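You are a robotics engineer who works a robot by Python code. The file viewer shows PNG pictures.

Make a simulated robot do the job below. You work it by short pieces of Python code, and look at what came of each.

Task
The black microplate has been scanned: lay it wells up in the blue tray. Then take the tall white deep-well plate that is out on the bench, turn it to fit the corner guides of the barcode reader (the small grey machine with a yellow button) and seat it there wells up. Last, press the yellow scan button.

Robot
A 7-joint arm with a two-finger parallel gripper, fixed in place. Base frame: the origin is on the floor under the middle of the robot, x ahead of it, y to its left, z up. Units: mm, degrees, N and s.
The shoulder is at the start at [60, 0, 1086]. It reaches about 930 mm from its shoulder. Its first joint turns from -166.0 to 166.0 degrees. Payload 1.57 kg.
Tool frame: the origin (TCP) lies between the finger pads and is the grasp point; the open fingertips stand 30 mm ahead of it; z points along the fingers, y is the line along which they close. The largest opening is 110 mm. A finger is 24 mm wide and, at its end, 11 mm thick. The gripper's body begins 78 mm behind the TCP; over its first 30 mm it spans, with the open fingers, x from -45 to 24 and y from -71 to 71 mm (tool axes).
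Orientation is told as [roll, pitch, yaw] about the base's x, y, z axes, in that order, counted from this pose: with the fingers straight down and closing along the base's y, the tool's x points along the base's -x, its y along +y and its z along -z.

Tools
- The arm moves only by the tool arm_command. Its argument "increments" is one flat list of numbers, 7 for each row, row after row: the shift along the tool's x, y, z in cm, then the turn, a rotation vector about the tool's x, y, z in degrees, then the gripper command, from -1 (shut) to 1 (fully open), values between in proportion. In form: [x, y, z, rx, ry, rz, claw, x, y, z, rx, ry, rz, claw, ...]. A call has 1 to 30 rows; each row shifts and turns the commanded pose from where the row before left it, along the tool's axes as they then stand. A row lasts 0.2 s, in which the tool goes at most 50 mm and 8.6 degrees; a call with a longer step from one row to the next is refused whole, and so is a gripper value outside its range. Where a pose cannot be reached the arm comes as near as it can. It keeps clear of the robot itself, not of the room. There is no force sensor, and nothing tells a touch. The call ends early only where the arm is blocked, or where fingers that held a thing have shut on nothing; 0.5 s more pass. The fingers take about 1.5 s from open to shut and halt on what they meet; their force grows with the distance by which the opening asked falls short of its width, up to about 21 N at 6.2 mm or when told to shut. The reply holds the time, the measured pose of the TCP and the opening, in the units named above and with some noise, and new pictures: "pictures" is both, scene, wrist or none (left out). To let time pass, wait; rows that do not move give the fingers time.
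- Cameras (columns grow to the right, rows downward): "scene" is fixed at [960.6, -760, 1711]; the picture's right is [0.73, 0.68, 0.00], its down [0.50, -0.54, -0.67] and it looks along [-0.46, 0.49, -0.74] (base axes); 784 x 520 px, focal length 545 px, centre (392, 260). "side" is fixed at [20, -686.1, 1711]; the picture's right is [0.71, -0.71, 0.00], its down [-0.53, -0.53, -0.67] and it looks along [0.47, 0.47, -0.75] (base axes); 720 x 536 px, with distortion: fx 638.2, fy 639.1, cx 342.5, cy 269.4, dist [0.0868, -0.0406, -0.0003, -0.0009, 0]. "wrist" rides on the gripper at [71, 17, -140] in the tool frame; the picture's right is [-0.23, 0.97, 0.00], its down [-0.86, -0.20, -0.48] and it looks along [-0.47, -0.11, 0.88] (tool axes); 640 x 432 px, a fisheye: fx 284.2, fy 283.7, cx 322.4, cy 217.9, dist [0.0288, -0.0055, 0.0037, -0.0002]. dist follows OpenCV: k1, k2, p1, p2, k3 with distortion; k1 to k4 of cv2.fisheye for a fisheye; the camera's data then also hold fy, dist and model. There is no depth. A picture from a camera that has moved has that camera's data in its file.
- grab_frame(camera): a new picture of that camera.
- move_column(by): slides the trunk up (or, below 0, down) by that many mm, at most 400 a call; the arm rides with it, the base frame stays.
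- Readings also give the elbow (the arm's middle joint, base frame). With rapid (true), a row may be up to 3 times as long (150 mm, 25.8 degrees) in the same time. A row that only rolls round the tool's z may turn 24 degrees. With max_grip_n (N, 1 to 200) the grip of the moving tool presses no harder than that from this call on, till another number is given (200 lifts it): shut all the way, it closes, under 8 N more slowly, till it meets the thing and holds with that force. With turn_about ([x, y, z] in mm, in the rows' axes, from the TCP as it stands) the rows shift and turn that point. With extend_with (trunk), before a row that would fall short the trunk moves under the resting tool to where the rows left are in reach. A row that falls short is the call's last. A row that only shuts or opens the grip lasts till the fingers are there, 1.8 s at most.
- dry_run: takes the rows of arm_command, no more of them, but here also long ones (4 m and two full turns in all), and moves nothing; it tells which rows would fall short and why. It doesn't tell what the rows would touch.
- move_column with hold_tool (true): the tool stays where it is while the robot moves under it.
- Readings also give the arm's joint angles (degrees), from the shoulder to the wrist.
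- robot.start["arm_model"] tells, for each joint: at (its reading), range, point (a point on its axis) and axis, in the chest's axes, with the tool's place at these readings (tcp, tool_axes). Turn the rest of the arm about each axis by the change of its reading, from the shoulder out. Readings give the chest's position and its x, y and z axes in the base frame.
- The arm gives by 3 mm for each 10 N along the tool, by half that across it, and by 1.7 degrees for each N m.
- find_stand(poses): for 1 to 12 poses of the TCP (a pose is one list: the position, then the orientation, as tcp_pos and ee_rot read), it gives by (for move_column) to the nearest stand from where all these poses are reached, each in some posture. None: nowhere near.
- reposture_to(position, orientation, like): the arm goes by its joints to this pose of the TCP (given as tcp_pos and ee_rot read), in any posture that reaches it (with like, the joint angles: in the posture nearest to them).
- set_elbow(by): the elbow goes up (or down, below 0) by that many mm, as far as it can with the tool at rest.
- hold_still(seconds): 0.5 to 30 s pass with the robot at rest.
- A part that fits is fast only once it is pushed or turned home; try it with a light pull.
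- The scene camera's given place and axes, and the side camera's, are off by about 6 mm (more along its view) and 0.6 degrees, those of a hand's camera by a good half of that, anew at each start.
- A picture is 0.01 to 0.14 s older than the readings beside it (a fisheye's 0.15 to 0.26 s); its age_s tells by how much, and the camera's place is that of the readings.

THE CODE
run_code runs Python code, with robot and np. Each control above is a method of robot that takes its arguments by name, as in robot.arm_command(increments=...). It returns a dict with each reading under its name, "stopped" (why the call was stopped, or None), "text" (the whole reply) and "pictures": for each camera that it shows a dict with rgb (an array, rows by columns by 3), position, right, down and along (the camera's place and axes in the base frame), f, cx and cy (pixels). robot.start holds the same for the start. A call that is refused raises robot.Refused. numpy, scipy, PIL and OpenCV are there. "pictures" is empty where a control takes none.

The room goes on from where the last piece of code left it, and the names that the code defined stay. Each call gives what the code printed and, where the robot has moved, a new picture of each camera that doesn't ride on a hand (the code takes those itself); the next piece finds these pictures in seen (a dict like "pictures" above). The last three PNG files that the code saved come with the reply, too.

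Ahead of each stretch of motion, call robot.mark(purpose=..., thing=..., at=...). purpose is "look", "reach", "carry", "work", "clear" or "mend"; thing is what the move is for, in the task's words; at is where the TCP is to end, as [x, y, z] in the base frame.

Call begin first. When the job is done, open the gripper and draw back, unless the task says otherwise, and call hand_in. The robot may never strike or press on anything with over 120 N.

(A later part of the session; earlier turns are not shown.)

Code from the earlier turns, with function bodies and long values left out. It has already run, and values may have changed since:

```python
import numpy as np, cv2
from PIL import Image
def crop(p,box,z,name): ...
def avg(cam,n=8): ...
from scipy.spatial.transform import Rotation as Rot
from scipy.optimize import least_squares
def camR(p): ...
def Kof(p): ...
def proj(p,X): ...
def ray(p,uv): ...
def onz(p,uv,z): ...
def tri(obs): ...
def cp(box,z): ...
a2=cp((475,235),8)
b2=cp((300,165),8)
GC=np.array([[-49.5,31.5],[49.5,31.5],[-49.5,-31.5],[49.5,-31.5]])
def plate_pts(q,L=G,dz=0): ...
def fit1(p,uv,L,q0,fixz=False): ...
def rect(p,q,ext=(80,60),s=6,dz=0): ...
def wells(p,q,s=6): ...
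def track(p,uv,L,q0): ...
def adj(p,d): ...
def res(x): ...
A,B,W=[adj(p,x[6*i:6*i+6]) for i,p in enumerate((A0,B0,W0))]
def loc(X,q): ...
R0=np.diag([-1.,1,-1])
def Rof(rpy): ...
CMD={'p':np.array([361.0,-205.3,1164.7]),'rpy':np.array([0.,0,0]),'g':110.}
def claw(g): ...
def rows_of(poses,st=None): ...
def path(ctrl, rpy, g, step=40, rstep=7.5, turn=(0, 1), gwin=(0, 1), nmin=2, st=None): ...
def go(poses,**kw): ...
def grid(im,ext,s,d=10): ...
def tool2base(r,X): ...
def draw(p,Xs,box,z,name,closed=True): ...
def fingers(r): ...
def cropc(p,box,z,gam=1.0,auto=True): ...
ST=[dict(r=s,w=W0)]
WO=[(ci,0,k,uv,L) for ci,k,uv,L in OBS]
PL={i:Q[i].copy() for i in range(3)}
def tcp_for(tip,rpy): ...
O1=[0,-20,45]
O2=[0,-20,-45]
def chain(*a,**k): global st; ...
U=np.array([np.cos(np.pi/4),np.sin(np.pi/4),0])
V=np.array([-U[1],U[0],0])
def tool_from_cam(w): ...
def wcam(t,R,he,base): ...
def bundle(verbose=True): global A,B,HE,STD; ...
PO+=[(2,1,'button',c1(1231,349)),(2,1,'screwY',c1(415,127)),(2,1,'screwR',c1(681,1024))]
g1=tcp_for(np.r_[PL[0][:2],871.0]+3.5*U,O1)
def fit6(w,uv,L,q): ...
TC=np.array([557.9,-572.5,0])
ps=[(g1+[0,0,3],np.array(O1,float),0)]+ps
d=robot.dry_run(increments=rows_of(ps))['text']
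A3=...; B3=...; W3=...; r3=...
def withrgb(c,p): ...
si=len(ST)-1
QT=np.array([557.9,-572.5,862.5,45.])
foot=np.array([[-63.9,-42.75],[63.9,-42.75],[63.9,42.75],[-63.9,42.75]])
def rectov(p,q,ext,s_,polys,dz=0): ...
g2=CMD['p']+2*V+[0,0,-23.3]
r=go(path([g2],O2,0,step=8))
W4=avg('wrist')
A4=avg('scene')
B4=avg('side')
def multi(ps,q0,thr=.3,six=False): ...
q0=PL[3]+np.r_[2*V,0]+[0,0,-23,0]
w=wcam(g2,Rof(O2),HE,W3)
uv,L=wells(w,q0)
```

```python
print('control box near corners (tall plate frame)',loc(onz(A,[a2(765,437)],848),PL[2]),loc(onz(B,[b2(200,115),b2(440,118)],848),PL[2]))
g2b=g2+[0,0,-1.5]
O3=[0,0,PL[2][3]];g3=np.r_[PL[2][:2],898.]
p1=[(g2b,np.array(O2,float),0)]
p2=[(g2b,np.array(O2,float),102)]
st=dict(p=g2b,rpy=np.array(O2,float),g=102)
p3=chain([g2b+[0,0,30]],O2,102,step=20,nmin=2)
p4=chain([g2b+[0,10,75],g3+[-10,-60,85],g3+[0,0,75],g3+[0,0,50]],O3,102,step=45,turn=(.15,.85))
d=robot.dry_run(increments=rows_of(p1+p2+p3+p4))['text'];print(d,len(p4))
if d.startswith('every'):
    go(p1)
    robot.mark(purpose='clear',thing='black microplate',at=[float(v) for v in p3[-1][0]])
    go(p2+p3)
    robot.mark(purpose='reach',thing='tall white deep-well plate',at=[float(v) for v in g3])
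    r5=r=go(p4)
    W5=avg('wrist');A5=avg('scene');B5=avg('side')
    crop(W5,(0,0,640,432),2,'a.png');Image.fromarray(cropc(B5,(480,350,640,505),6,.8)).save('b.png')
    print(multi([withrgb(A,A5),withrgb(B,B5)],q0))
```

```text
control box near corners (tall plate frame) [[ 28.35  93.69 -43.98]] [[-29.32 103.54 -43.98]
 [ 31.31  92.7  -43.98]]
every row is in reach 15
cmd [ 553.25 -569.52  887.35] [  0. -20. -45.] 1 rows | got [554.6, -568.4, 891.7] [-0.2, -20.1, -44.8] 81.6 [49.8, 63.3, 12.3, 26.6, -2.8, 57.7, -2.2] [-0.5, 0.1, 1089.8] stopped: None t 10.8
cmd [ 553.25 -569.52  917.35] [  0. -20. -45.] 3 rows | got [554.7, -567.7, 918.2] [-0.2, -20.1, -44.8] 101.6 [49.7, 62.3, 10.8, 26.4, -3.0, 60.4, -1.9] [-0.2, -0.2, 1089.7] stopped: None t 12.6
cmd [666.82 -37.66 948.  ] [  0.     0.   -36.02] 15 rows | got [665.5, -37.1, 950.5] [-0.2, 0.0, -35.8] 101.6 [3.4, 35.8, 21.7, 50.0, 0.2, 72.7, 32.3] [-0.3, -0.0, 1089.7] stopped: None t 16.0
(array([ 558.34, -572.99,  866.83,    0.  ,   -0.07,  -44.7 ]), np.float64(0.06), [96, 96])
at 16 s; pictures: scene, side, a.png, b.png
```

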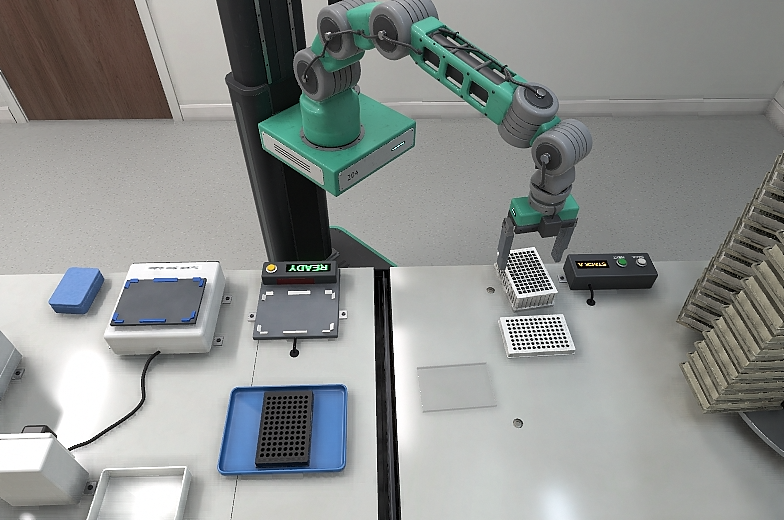

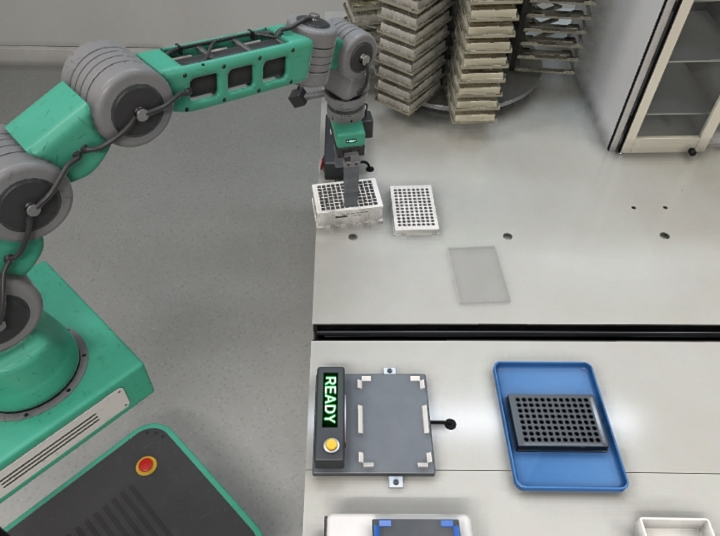

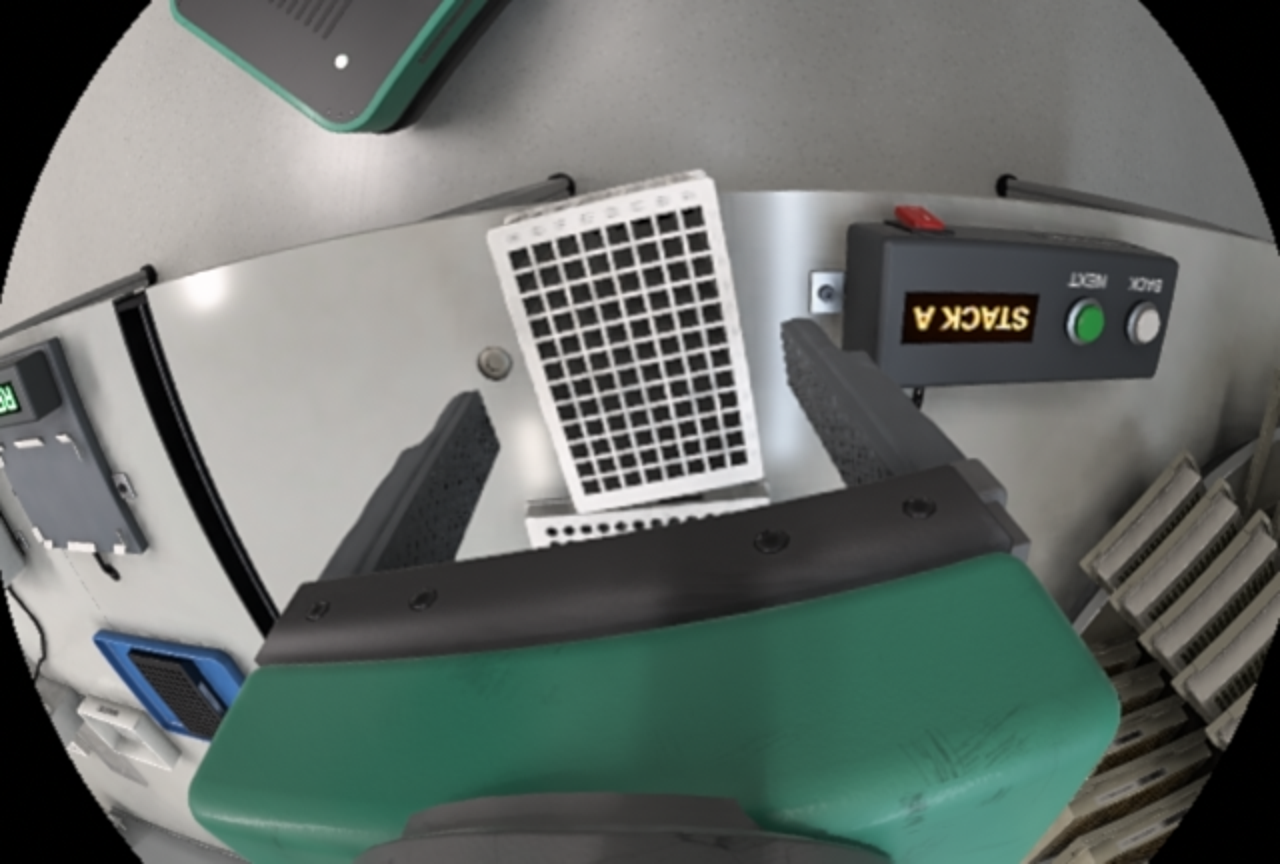

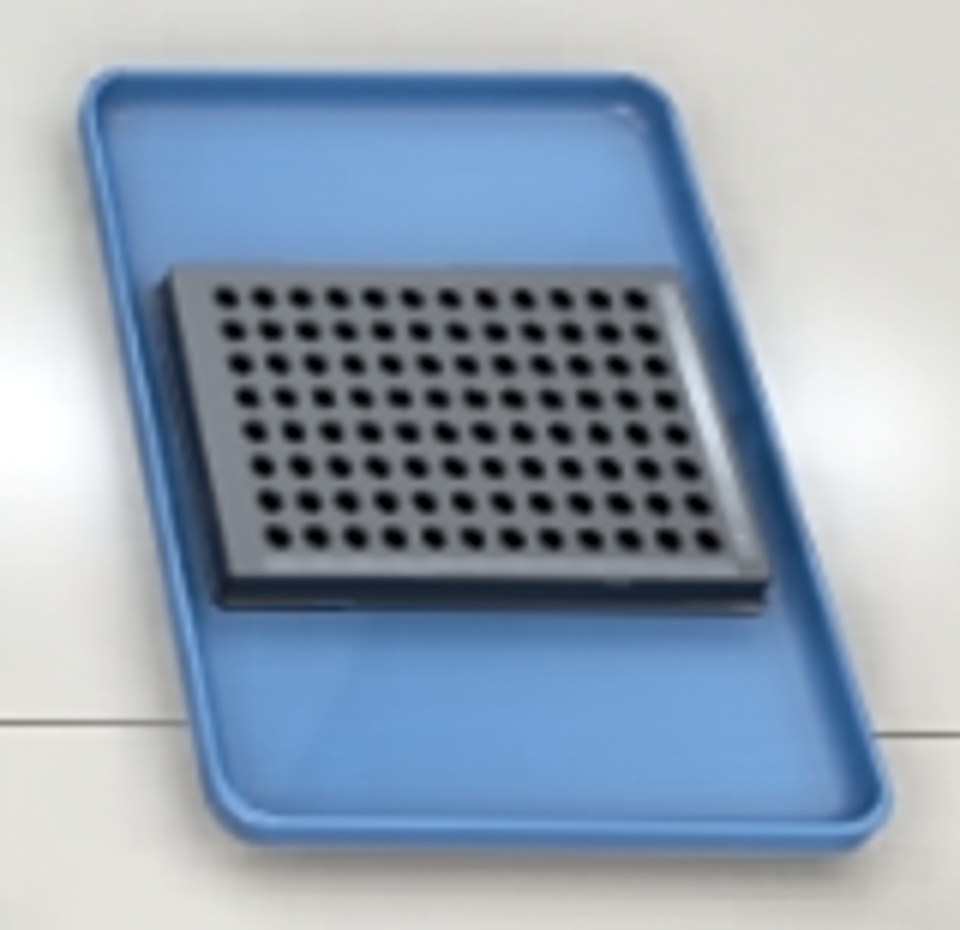

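```python
BLACK=multi([withrgb(A,A5),withrgb(B,B5)],q0)[0]
ST.append(dict(r=r5,w=W5));si=len(ST)-1
w=wcam(np.array(r5['tcp_pos']),Rof(r5['ee_rot']),HE,W5)
c5=cp((0,0),2)
uv,L,q=track(w,[c5(692,218),c5(738,458),c5(519,258),c5(590,487)],GC,PL[2]);print(fit6(w,uv,L,q))
WO.append((2,si,2,uv,L))
bundle()
print(ST[si]['T'][0],Rot.from_matrix(ST[si]['T'][1]@R0).as_euler('xyz',degrees=True))
wc=ST[si]['wc']
Image.fromarray(rectov(wc,PL[2],(90,70),6,[plate_pts(PL[2],foot)])).save('a.png')
Image.fromarray(np.vstack([rectov(p,PL[0],(90,70),5,[plate_pts(PL[0],foot)],dz=-14.4) for p in (withrgb(A,A5),withrgb(B,B5))])).save('b.png')
draw(withrgb(B,B3),[plate_pts(PL[2],foot,-44)],(305,170,395,240),12,'c.png')
```

```text
[667.11 -37.57 894.16 -35.77] 0.23 96
(array([667.18, -37.63, 893.87,  -0.51,  -0.27, -35.81]), np.float64(0.22719801661840658))
cams [[-0.13 -1.45  4.99 -0.37 -0.28  0.67]
 [-0.45  5.45  5.75 -0.11  0.26 -0.16]
 [ 1.63  0.12 -4.17 -0.21 -0.63  0.11]
 [-1.03  0.46  0.57  0.11 -0.02  0.12]]
stations [[-0.1  -0.3  -0.22  0.03  0.04 -0.04]
 [ 0.59 -0.33  1.03  0.06 -0.08  0.09]
 [-0.12 -0.17 -0.1  -0.02  0.07  0.03]
 [ 0.03 -0.12 -0.67  0.01  0.01 -0.06]]
plate 0 [ 392.51 -406.93  874.91   45.04] +- [0.3  0.3  0.44 0.09]
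plate 1 [ 758.02 -129.34  863.45   47.12] +- [0.41 0.44 0.57 0.13]
plate 2 [667.25 -37.78 893.17 -35.91] +- [0.42 0.4  0.52 0.1 ]
plate 3 [ 558.99 -575.02  887.88  -44.77] +- [0.37 0.32 0.47 0.09]
{'button': array([ 291.3, -383.7,  896. ]), 'screwY': array([ 329.9, -469.7,  853.6]), 'screwR': array([ 455.3, -344. ,  853.6]), 'grommet': array([ 452.8, -466.9,  849.2]), 'hole': array([627.2, -93.5, 849.8]), 'hole2': array([ 832.8, -298.4,  848.8])}
well rms px [0.07, 0.08, 0.08, 0.1, 0.07, 0.16, 0.18, 0.11, 0.06, 0.1, 0.1, 0.23]
finger res (sigma) [ 0.2  -1.61  1.24  0.48 -1.05  0.74  0.07 -0.05  1.46  0.26  0.44 -0.29 -1.24 -0.42 -1.06 -0.15 -1.14  0.11  1.28 -0.52  1.   -0.17  0.96  0.42
 -0.92  0.69  0.57 -2.19 -0.31 -1.41 -1.9  -1.54]
pt res [ 0.2   0.07  0.2  -0.53 -0.1  -0.23  0.15  0.14 -0.18 -0.33 -0.05  0.16 -0.15  0.11  0.06  0.18  0.2   0.39 -0.    0.   -0.09  0.08  0.02  0.28
 -0.07  0.1  -0.06 -0.1  -0.09  0.1  -0.08 -0.12  0.06 -0.45 -0.14 -0.36  0.3   0.09]
[665.53 -37.22 949.83] [ -0.19   0.01 -35.86]
at 16 s; pictures: a.png, b.png, c.png
```

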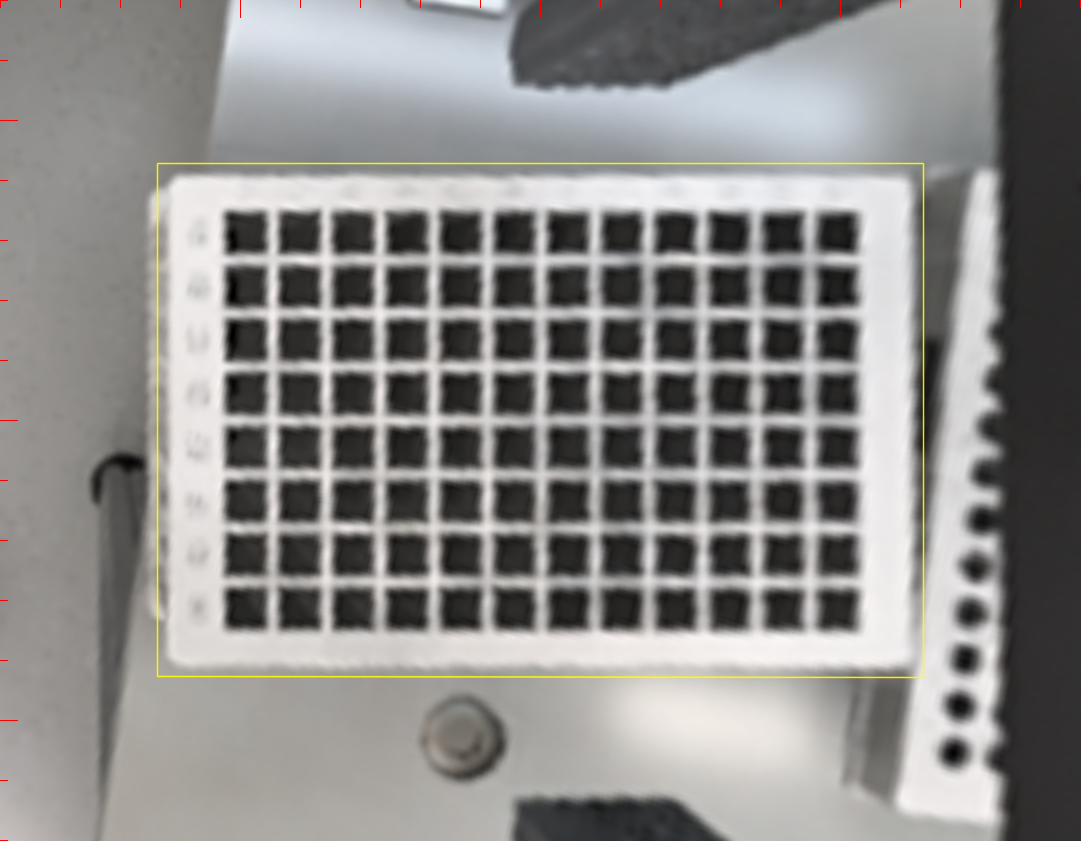

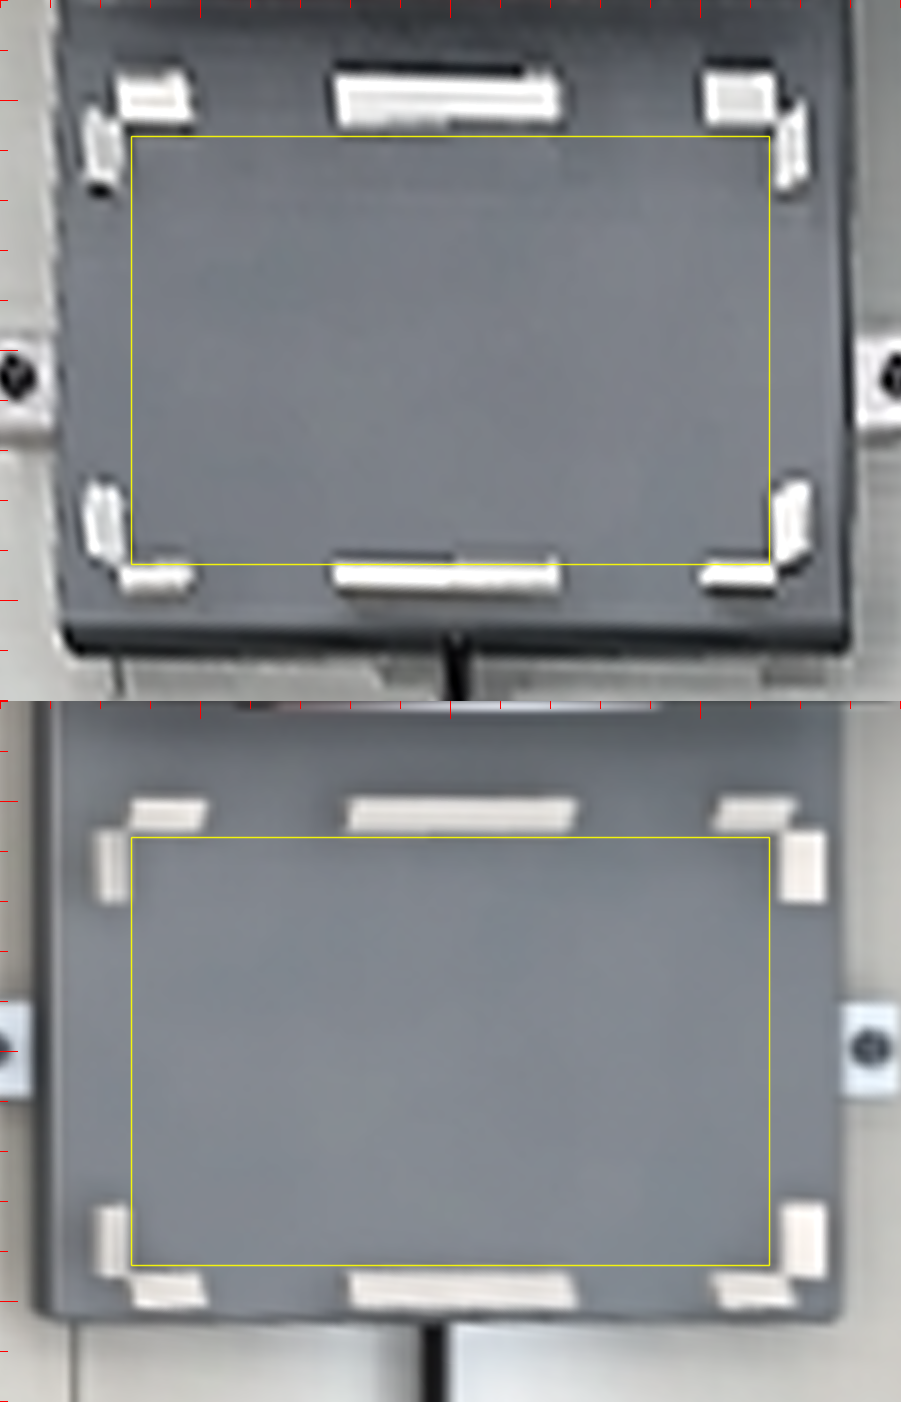

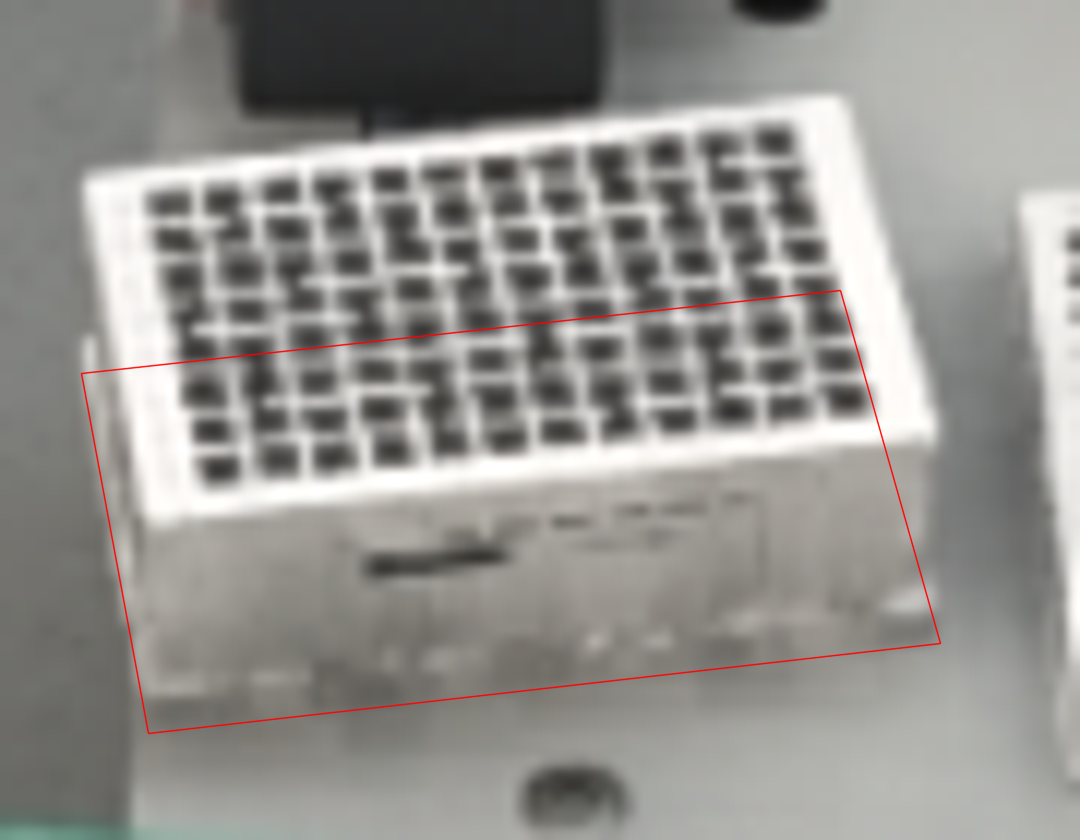

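```python
CMD['p']=ST[si]['T'][0].copy();CMD['rpy']=np.array([0,0,-35.9])
O3=[0,0,PL[2][3]];g3=np.r_[PL[2][:2],899.]
r6=r=go(path([g3],O3,102,step=20)+[(g3,O3,0)])
W6=avg('wrist');A6=avg('scene');B6=avg('side')
w=wcam(g3,Rof(O3),HE,W6);uv,L=wells(w,PL[2]);uv,L,q=track(w,uv,L,PL[2]);X6,e=fit6(w,uv,L,q);print(X6,e)
crop(W6,(0,0,640,432),2,'a.png')
```

```text
cmd [667.25 -37.78 899.  ] [  0.     0.   -35.91] 5 rows | got [669.7, -35.8, 899.4] [-0.2, 0.0, -35.8] 81.8 [3.4, 39.1, 23.5, 49.9, 0.1, 67.5, 32.4] [-0.3, -0.0, 1089.7] stopped: None t 18.5
[666.2  -36.85 893.98 -35.73] 0.3 88
[666.21 -36.85 893.98  -0.2    0.03 -35.76] 0.30396845461205324
at 19 s; pictures: scene, side, a.png
```

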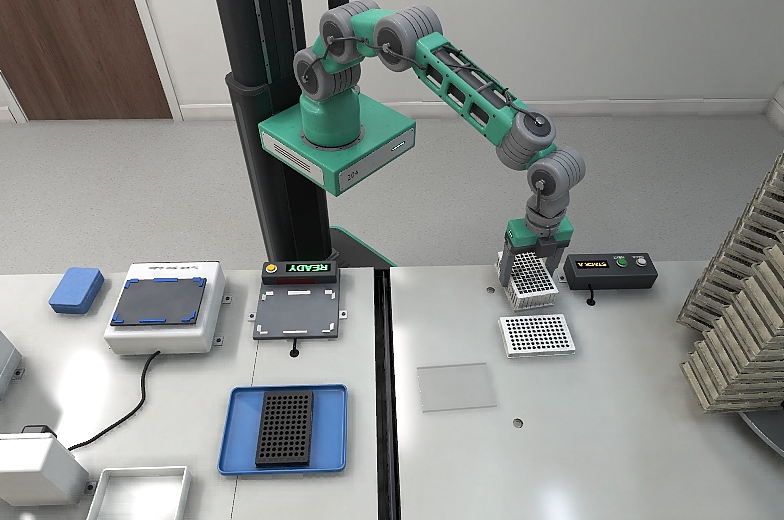

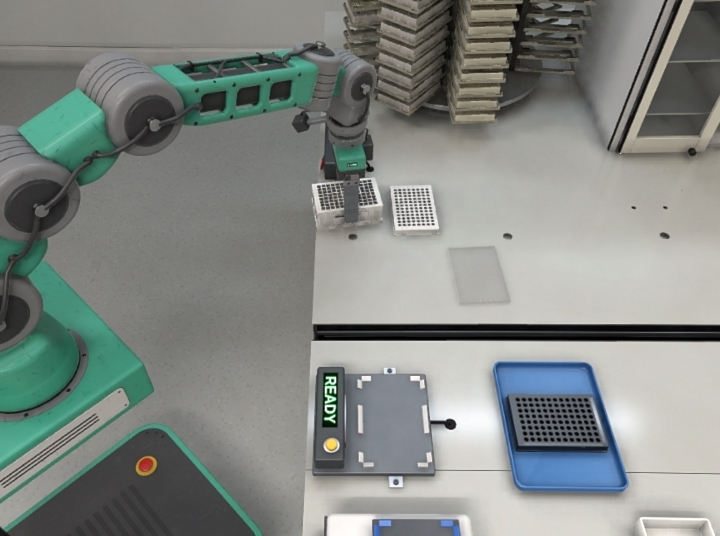

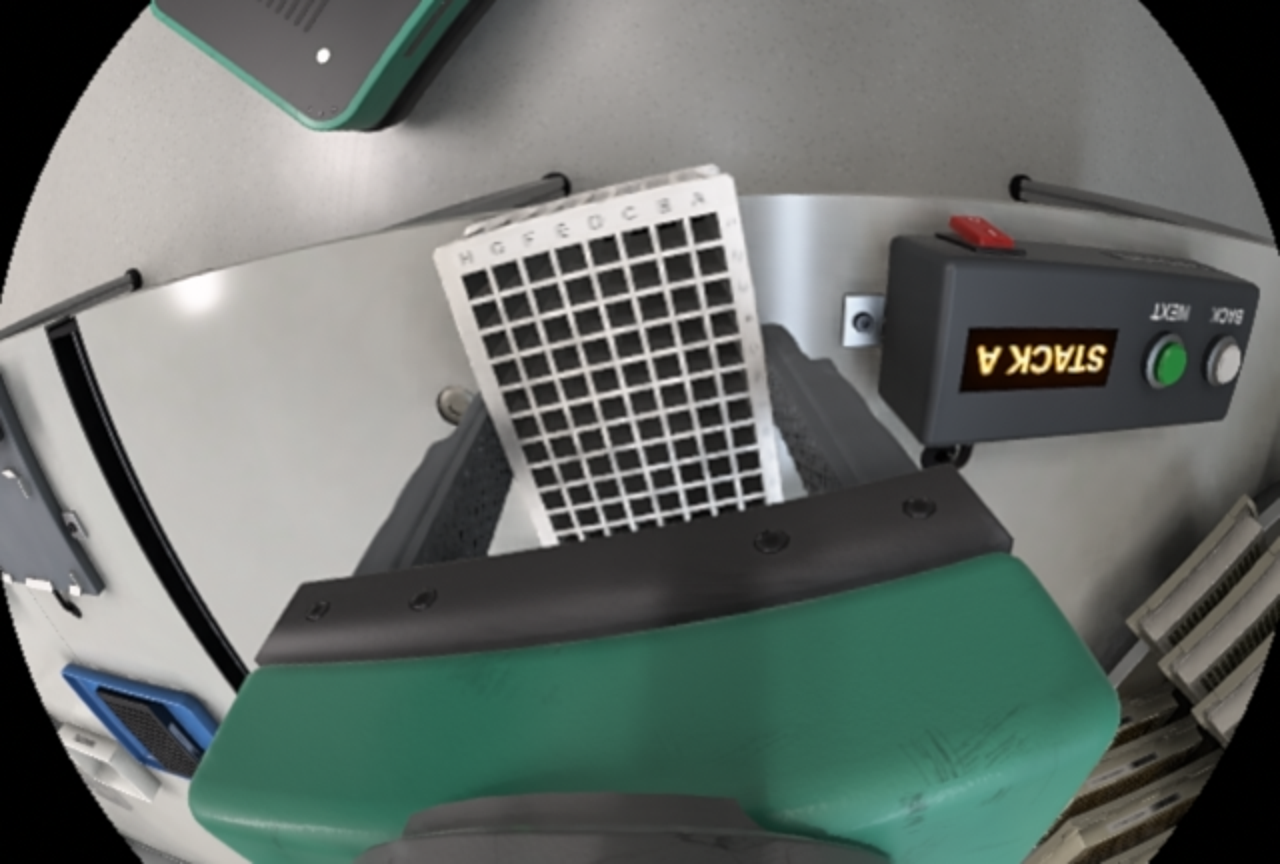

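```python
NEST=PL[0].copy();NEST[:3]+=0.1*U+0.4*V
O4=[0,0,-135.1];g4=np.r_[NEST[:2],910.]-1.39*U
CMD['p']=g3+[1.2,0.5,-0.5]
ps=path([g3+[0,0,75],g3*.6+g4*.4+[0,0,72],g4+[0,0,60],g4+[0,0,17]],O4,0,step=30,rstep=7.5,turn=(.12,.8))
ps=[(CMD['p']+[0,0,3],np.array(O3,float),0)]+ps
for p in ps: print(loc(p[0],NEST)[0],p[0][2]-49,p[1][2].round())
d=robot.dry_run(increments=rows_of(ps))['text'];print(d,len(ps))
if d.startswith('every'):
    robot.mark(purpose='carry',thing='tall white deep-well plate to the barcode reader',at=[float(v) for v in g4])
    r7=r=go(ps)
    W7=avg('wrist');A7=avg('scene');B7=avg('side')
    crop(W7,(0,0,640,432),2,'a.png');Image.fromarray(cropc(A7,(240,235,360,365),8,.8)).save('b.png')
```

```text
[456.44  65.53  26.59] 852.5 -36.0
[455.83  65.53  33.84] 859.7537755198564 -36.0
[451.32  65.06  53.83] 879.7454410856161 -36.0
[437.98  63.32  75.5 ] 901.4132184481313 -36.0
[417.15  60.44  89.98] 915.8912954253117 -41.0
[392.84  56.98  97.3 ] 923.2156353050987 -48.0
[367.55  53.35  99.73] 925.641327042006 -56.0
[342.12  49.67  99.91] 925.8166117004757 -63.0
[316.7   45.99  99.93] 925.8392430649786 -70.0
[291.27  42.32  99.85] 925.7585524423768 -77.0
[265.85  38.64  99.68] 925.5896514806724 -84.0
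[240.42  34.97  99.43] 925.344293834072 -91.0
[215.    31.29  99.12] 925.0318347180163 -98.0
[189.58  27.61  98.75] 924.6598703650045 -106.0
[164.16  23.94  98.32] 924.2346699371129 -113.0
[138.74  20.26  97.85] 923.761459681708 -120.0
[113.32  16.59  97.04] 922.9506732878631 -127.0
[87.96 12.92 95.26] 921.1693919316242 -134.0
[62.74  9.27 92.06] 917.9751609165361 -135.0
[37.91  5.68 86.59] 912.5021200598325 -135.0
[14.52  2.3  76.72] 902.6297261110195 -135.0
[ 0.69  0.3  62.07] 887.9799981154812 -135.0
[-1.39  0.   52.09] 878.0 -135.0
every row is in reach 23
cmd [ 391.32 -407.56  927.  ] [   0.     0.  -135.1] 23 rows | got [391.2, -407.1, 925.6] [-0.2, -0.2, -135.0] 81.8 [50.6, 16.2, 30.2, 72.2, 0.5, 61.5, 84.0] [-0.0, -1.4, 1082.5] stopped: None t 23.6
at 24 s; pictures: scene, side, a.png, b.png
```

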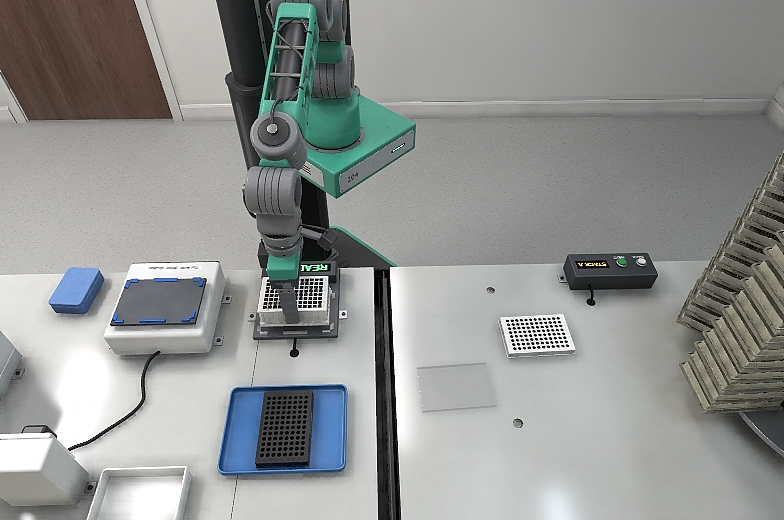

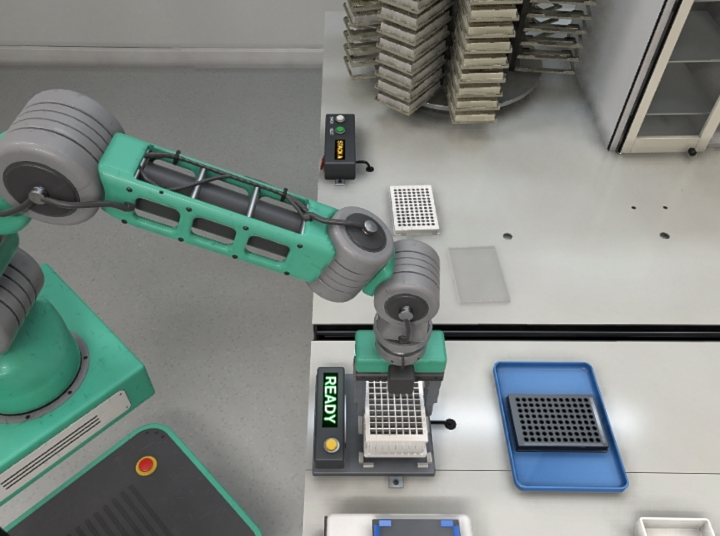

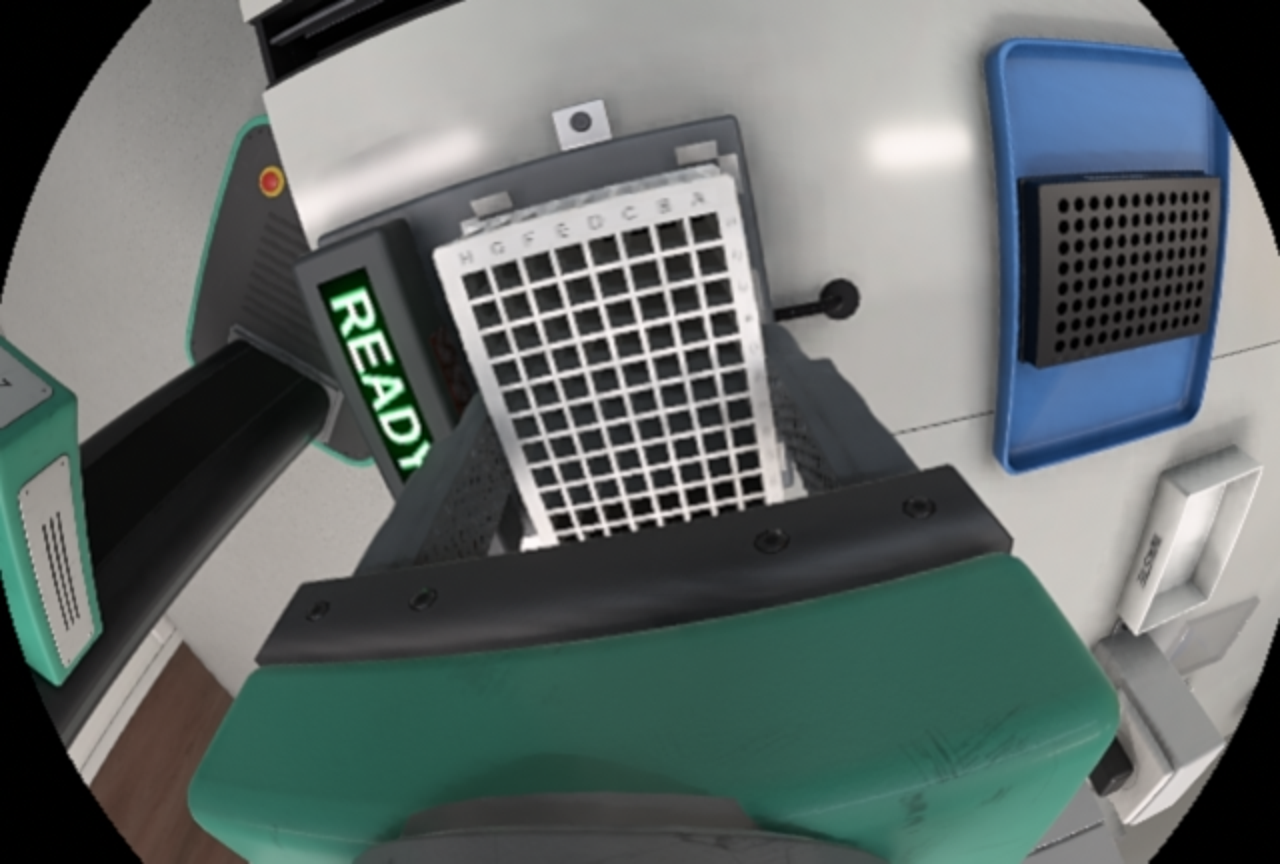

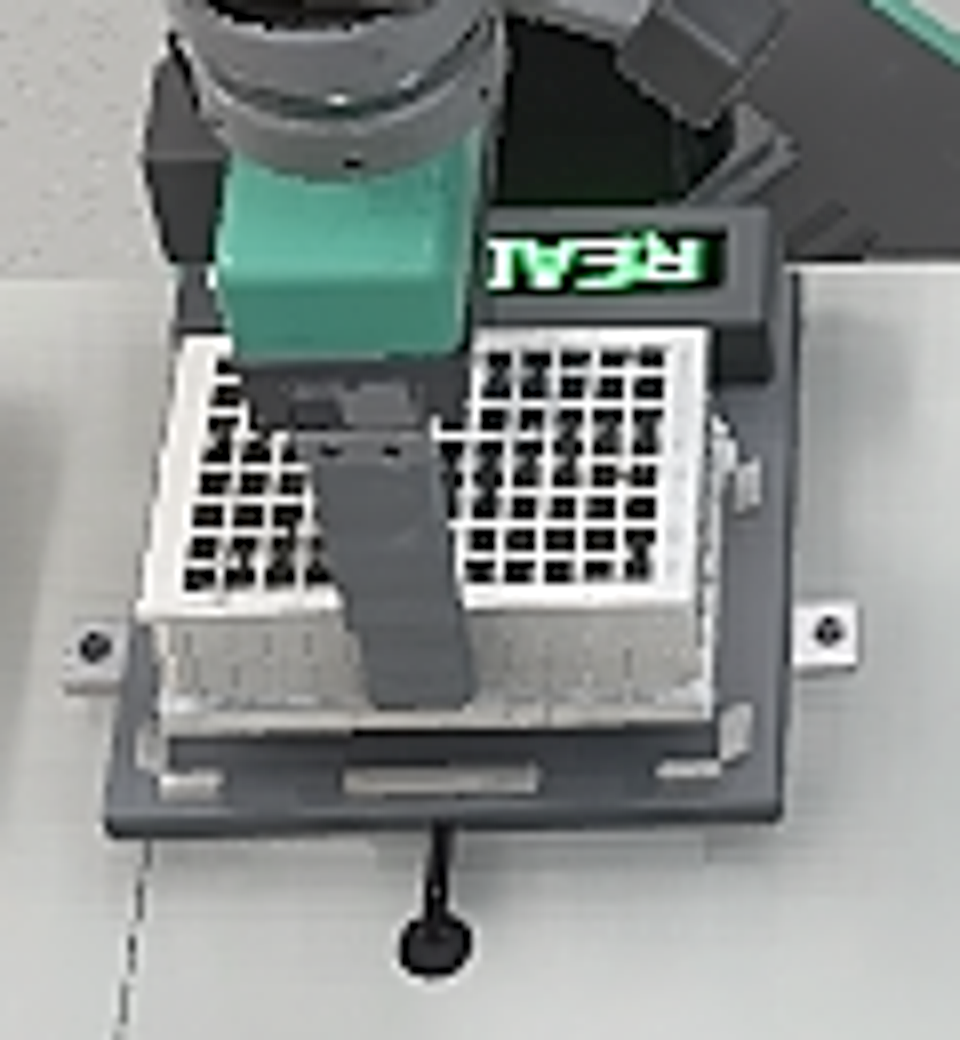

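```python
q7=np.r_[NEST[:2],921,45.]
x,e,n=multi([withrgb(A,A7),withrgb(B,B7)],q7,thr=.4);print('fixed cams',x,e,n,loc(x[:3],NEST))
ST.append(dict(r=r7,w=W7));si=len(ST)-1;PL[4]=q7.copy();PL[5]=np.r_[BLACK[:3],BLACK[5]]
w=wcam(np.array(r7['tcp_pos']),Rof(r7['ee_rot']),HE,W7)
for k in (4,5):
  for ci,p in enumerate((withrgb(A,A7),withrgb(B,B7),w)):
    uv,L=wells(p,PL[k]);q,e=fit1(p,uv,L,PL[k],fixz=ci<2);uv,L=wells(p,q);q,e=fit1(p,uv,L,q,fixz=ci<2)
    ok=np.linalg.norm(proj(p,plate_pts(q,L))-uv,axis=1)<(.4 if ci<2 else .8);print(k,ci,q,round(e,2),len(L),ok.sum())
    WO.append((ci,si,k,uv[ok],L[ok]))
PO.append((2,si,'screwR',c5(581,122)))
bundle()
NEST=PL[0].copy();NEST[:3]+=0.1*U+0.4*V
print('offset',loc(PL[4][:3],NEST),PL[4][3]-NEST[3],ST[si]['T'][0])
Image.fromarray(rectov(ST[si]['wc'],NEST,(100,70),6,[plate_pts(PL[4],foot)],dz=-14.4)).save('a.png')
```

```text
fixed cams [ 391.91 -406.33  919.08    0.22   -0.07   45.19] 0.16 [59, 59] [[-0.1   0.44 44.17]]
4 0 [ 393.25 -407.02  921.     45.16] 0.18 66 59
4 1 [ 391.01 -407.15  921.     45.06] 0.2 66 59
4 2 [ 392.33 -406.29  920.43   45.13] 0.34 88 82
5 0 [ 558.55 -572.97  866.83  -44.73] 0.06 96 96
5 1 [ 558.52 -572.94  866.83  -44.71] 0.07 96 96
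5 2 [ 558.19 -573.01  868.05  -44.75] 0.07 96 96
cams [[-0.28 -1.05  5.59 -0.38 -0.29  0.66]
 [ 0.45  4.19  6.16 -0.04  0.3  -0.18]
 [ 1.58  0.41 -3.97 -0.28 -0.63  0.14]
 [-0.69  0.22  0.3   0.11 -0.02  0.14]]
stations [[ 0.25 -0.52 -0.13  0.03  0.01 -0.04]
 [ 0.75 -0.5   1.26  0.08 -0.09  0.08]
 [-0.06 -0.09  0.2  -0.03  0.04  0.03]
 [-0.01 -0.36 -0.62  0.01 -0.   -0.08]
 [ 0.22 -0.09 -0.57  0.09 -0.04  0.04]]
plate 0 [ 392.79 -407.06  875.09   45.06] +- [0.24 0.24 0.41 0.08]
plate 1 [ 757.93 -129.64  863.31   47.12] +- [0.35 0.42 0.56 0.13]
plate 2 [667.25 -38.12 893.06 -35.9 ] +- [0.37 0.37 0.51 0.1 ]
plate 3 [ 559.13 -575.1   888.11  -44.75] +- [0.31 0.27 0.44 0.09]
plate 4 [ 392.25 -406.51  919.41   45.2 ] +- [0.23 0.24 0.4  0.08]
plate 5 [ 558.64 -573.03  867.07  -44.71] +- [0.31 0.27 0.44 0.08]
{'button': array([ 291.7, -383.9,  896.2]), 'screwY': array([ 330.2, -469.8,  853.9]), 'screwR': array([ 455.3, -344.4,  853.9]), 'grommet': array([ 453.1, -467. ,  849.4]), 'hole': array([627.2, -93.8, 849.8]), 'hole2': array([ 832.7, -298.6,  848.6])}
well rms px [0.08, 0.08, 0.08, 0.09, 0.07, 0.15, 0.18, 0.12, 0.07, 0.1, 0.1, 0.23, 0.13, 0.17, 0.3, 0.06, 0.06, 0.07]
finger res (sigma) [ 0.18 -1.74  1.2   0.41 -0.91  0.64  0.21 -0.09  1.31  0.51  0.3  -0.09 -1.37 -0.06 -0.94 -0.34 -0.99 -0.09  1.36 -0.69  0.98 -0.3   0.93  0.35
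 -0.79  0.58  0.7  -2.24 -0.38 -1.54 -1.96 -1.7 ]
pt res [ 0.19 -0.01  0.21 -0.44 -0.07 -0.26  0.12  0.14 -0.15 -0.29 -0.06  0.16 -0.4   0.06  0.21  0.38 -0.03  0.41  0.03  0.01 -0.11  0.09 -0.04  0.28
 -0.07  0.09 -0.06 -0.09 -0.09  0.1  -0.08 -0.12  0.02 -0.38 -0.11 -0.32  0.15  0.07 -0.35 -0.35]
offset [[-0.09  0.37 44.32]] 0.13791632068085136 [ 391.42 -407.19  925.03]
at 24 s; pictures: a.png
```

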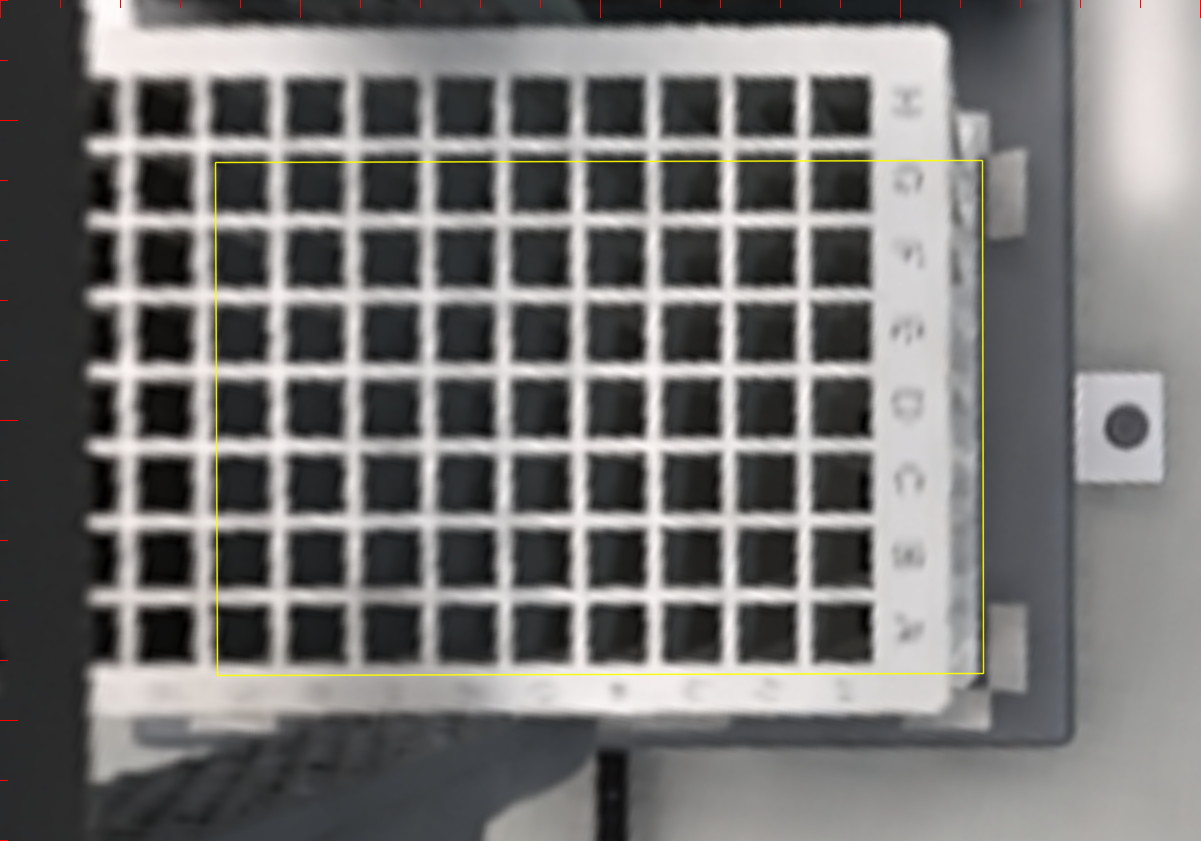

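```python
CMD['p']=ST[si]['T'][0].copy()
g4=CMD['p']-0.35*V+[0,0,-15.6];O4=[0,0,-135.2]
r8=r=go(path([g4],O4,0,step=5.5))
W8=avg('wrist');A8=avg('scene');B8=avg('side')
q8=np.r_[NEST[:2],904.8,45.]
x,e,n=multi([withrgb(A,A8),withrgb(B,B8)],q8,thr=.4);print('fixed cams',x,e,n,loc(x[:3],NEST))
w=wcam(g4,Rof(O4),HE,W8);uv,L=wells(w,q8);print(fit6(w,uv,L,q8))
w=wcam(g4,Rof(O4),HE,W7);uv,L=wells(w,q8);print('before',fit6(w,uv,L,q8))
crop(W8,(0,0,640,432),2,'a.png');Image.fromarray(cropc(A8,(240,235,360,365),8,.8)).save('b.png');Image.fromarray(cropc(B8,(305,350,455,495),7,.8)).save('c.png')
```

```text
cmd [ 391.66 -407.44  909.43] [   0.     0.  -135.2] 4 rows | got [392.4, -405.5, 914.1] [-0.2, -0.2, -135.0] 81.8 [50.5, 17.1, 30.8, 72.3, 0.4, 60.0, 84.1] [-0.0, -1.4, 1082.5] stopped: None t 24.8
fixed cams [ 392.86 -406.74  906.22    0.1    -0.06   45.19] 0.14 [57, 59] [[ 0.18 -0.23 31.13]]
(array([ 392.51, -406.77,  903.77,    0.27,    0.47,   44.94]), np.float64(0.32696505901764883))
before (array([ 392.5 , -406.78,  903.72,    0.31,    0.53,   44.95]), np.float64(0.32589636879691686))
at 25 s; pictures: scene, side, a.png, b.png, c.png
```

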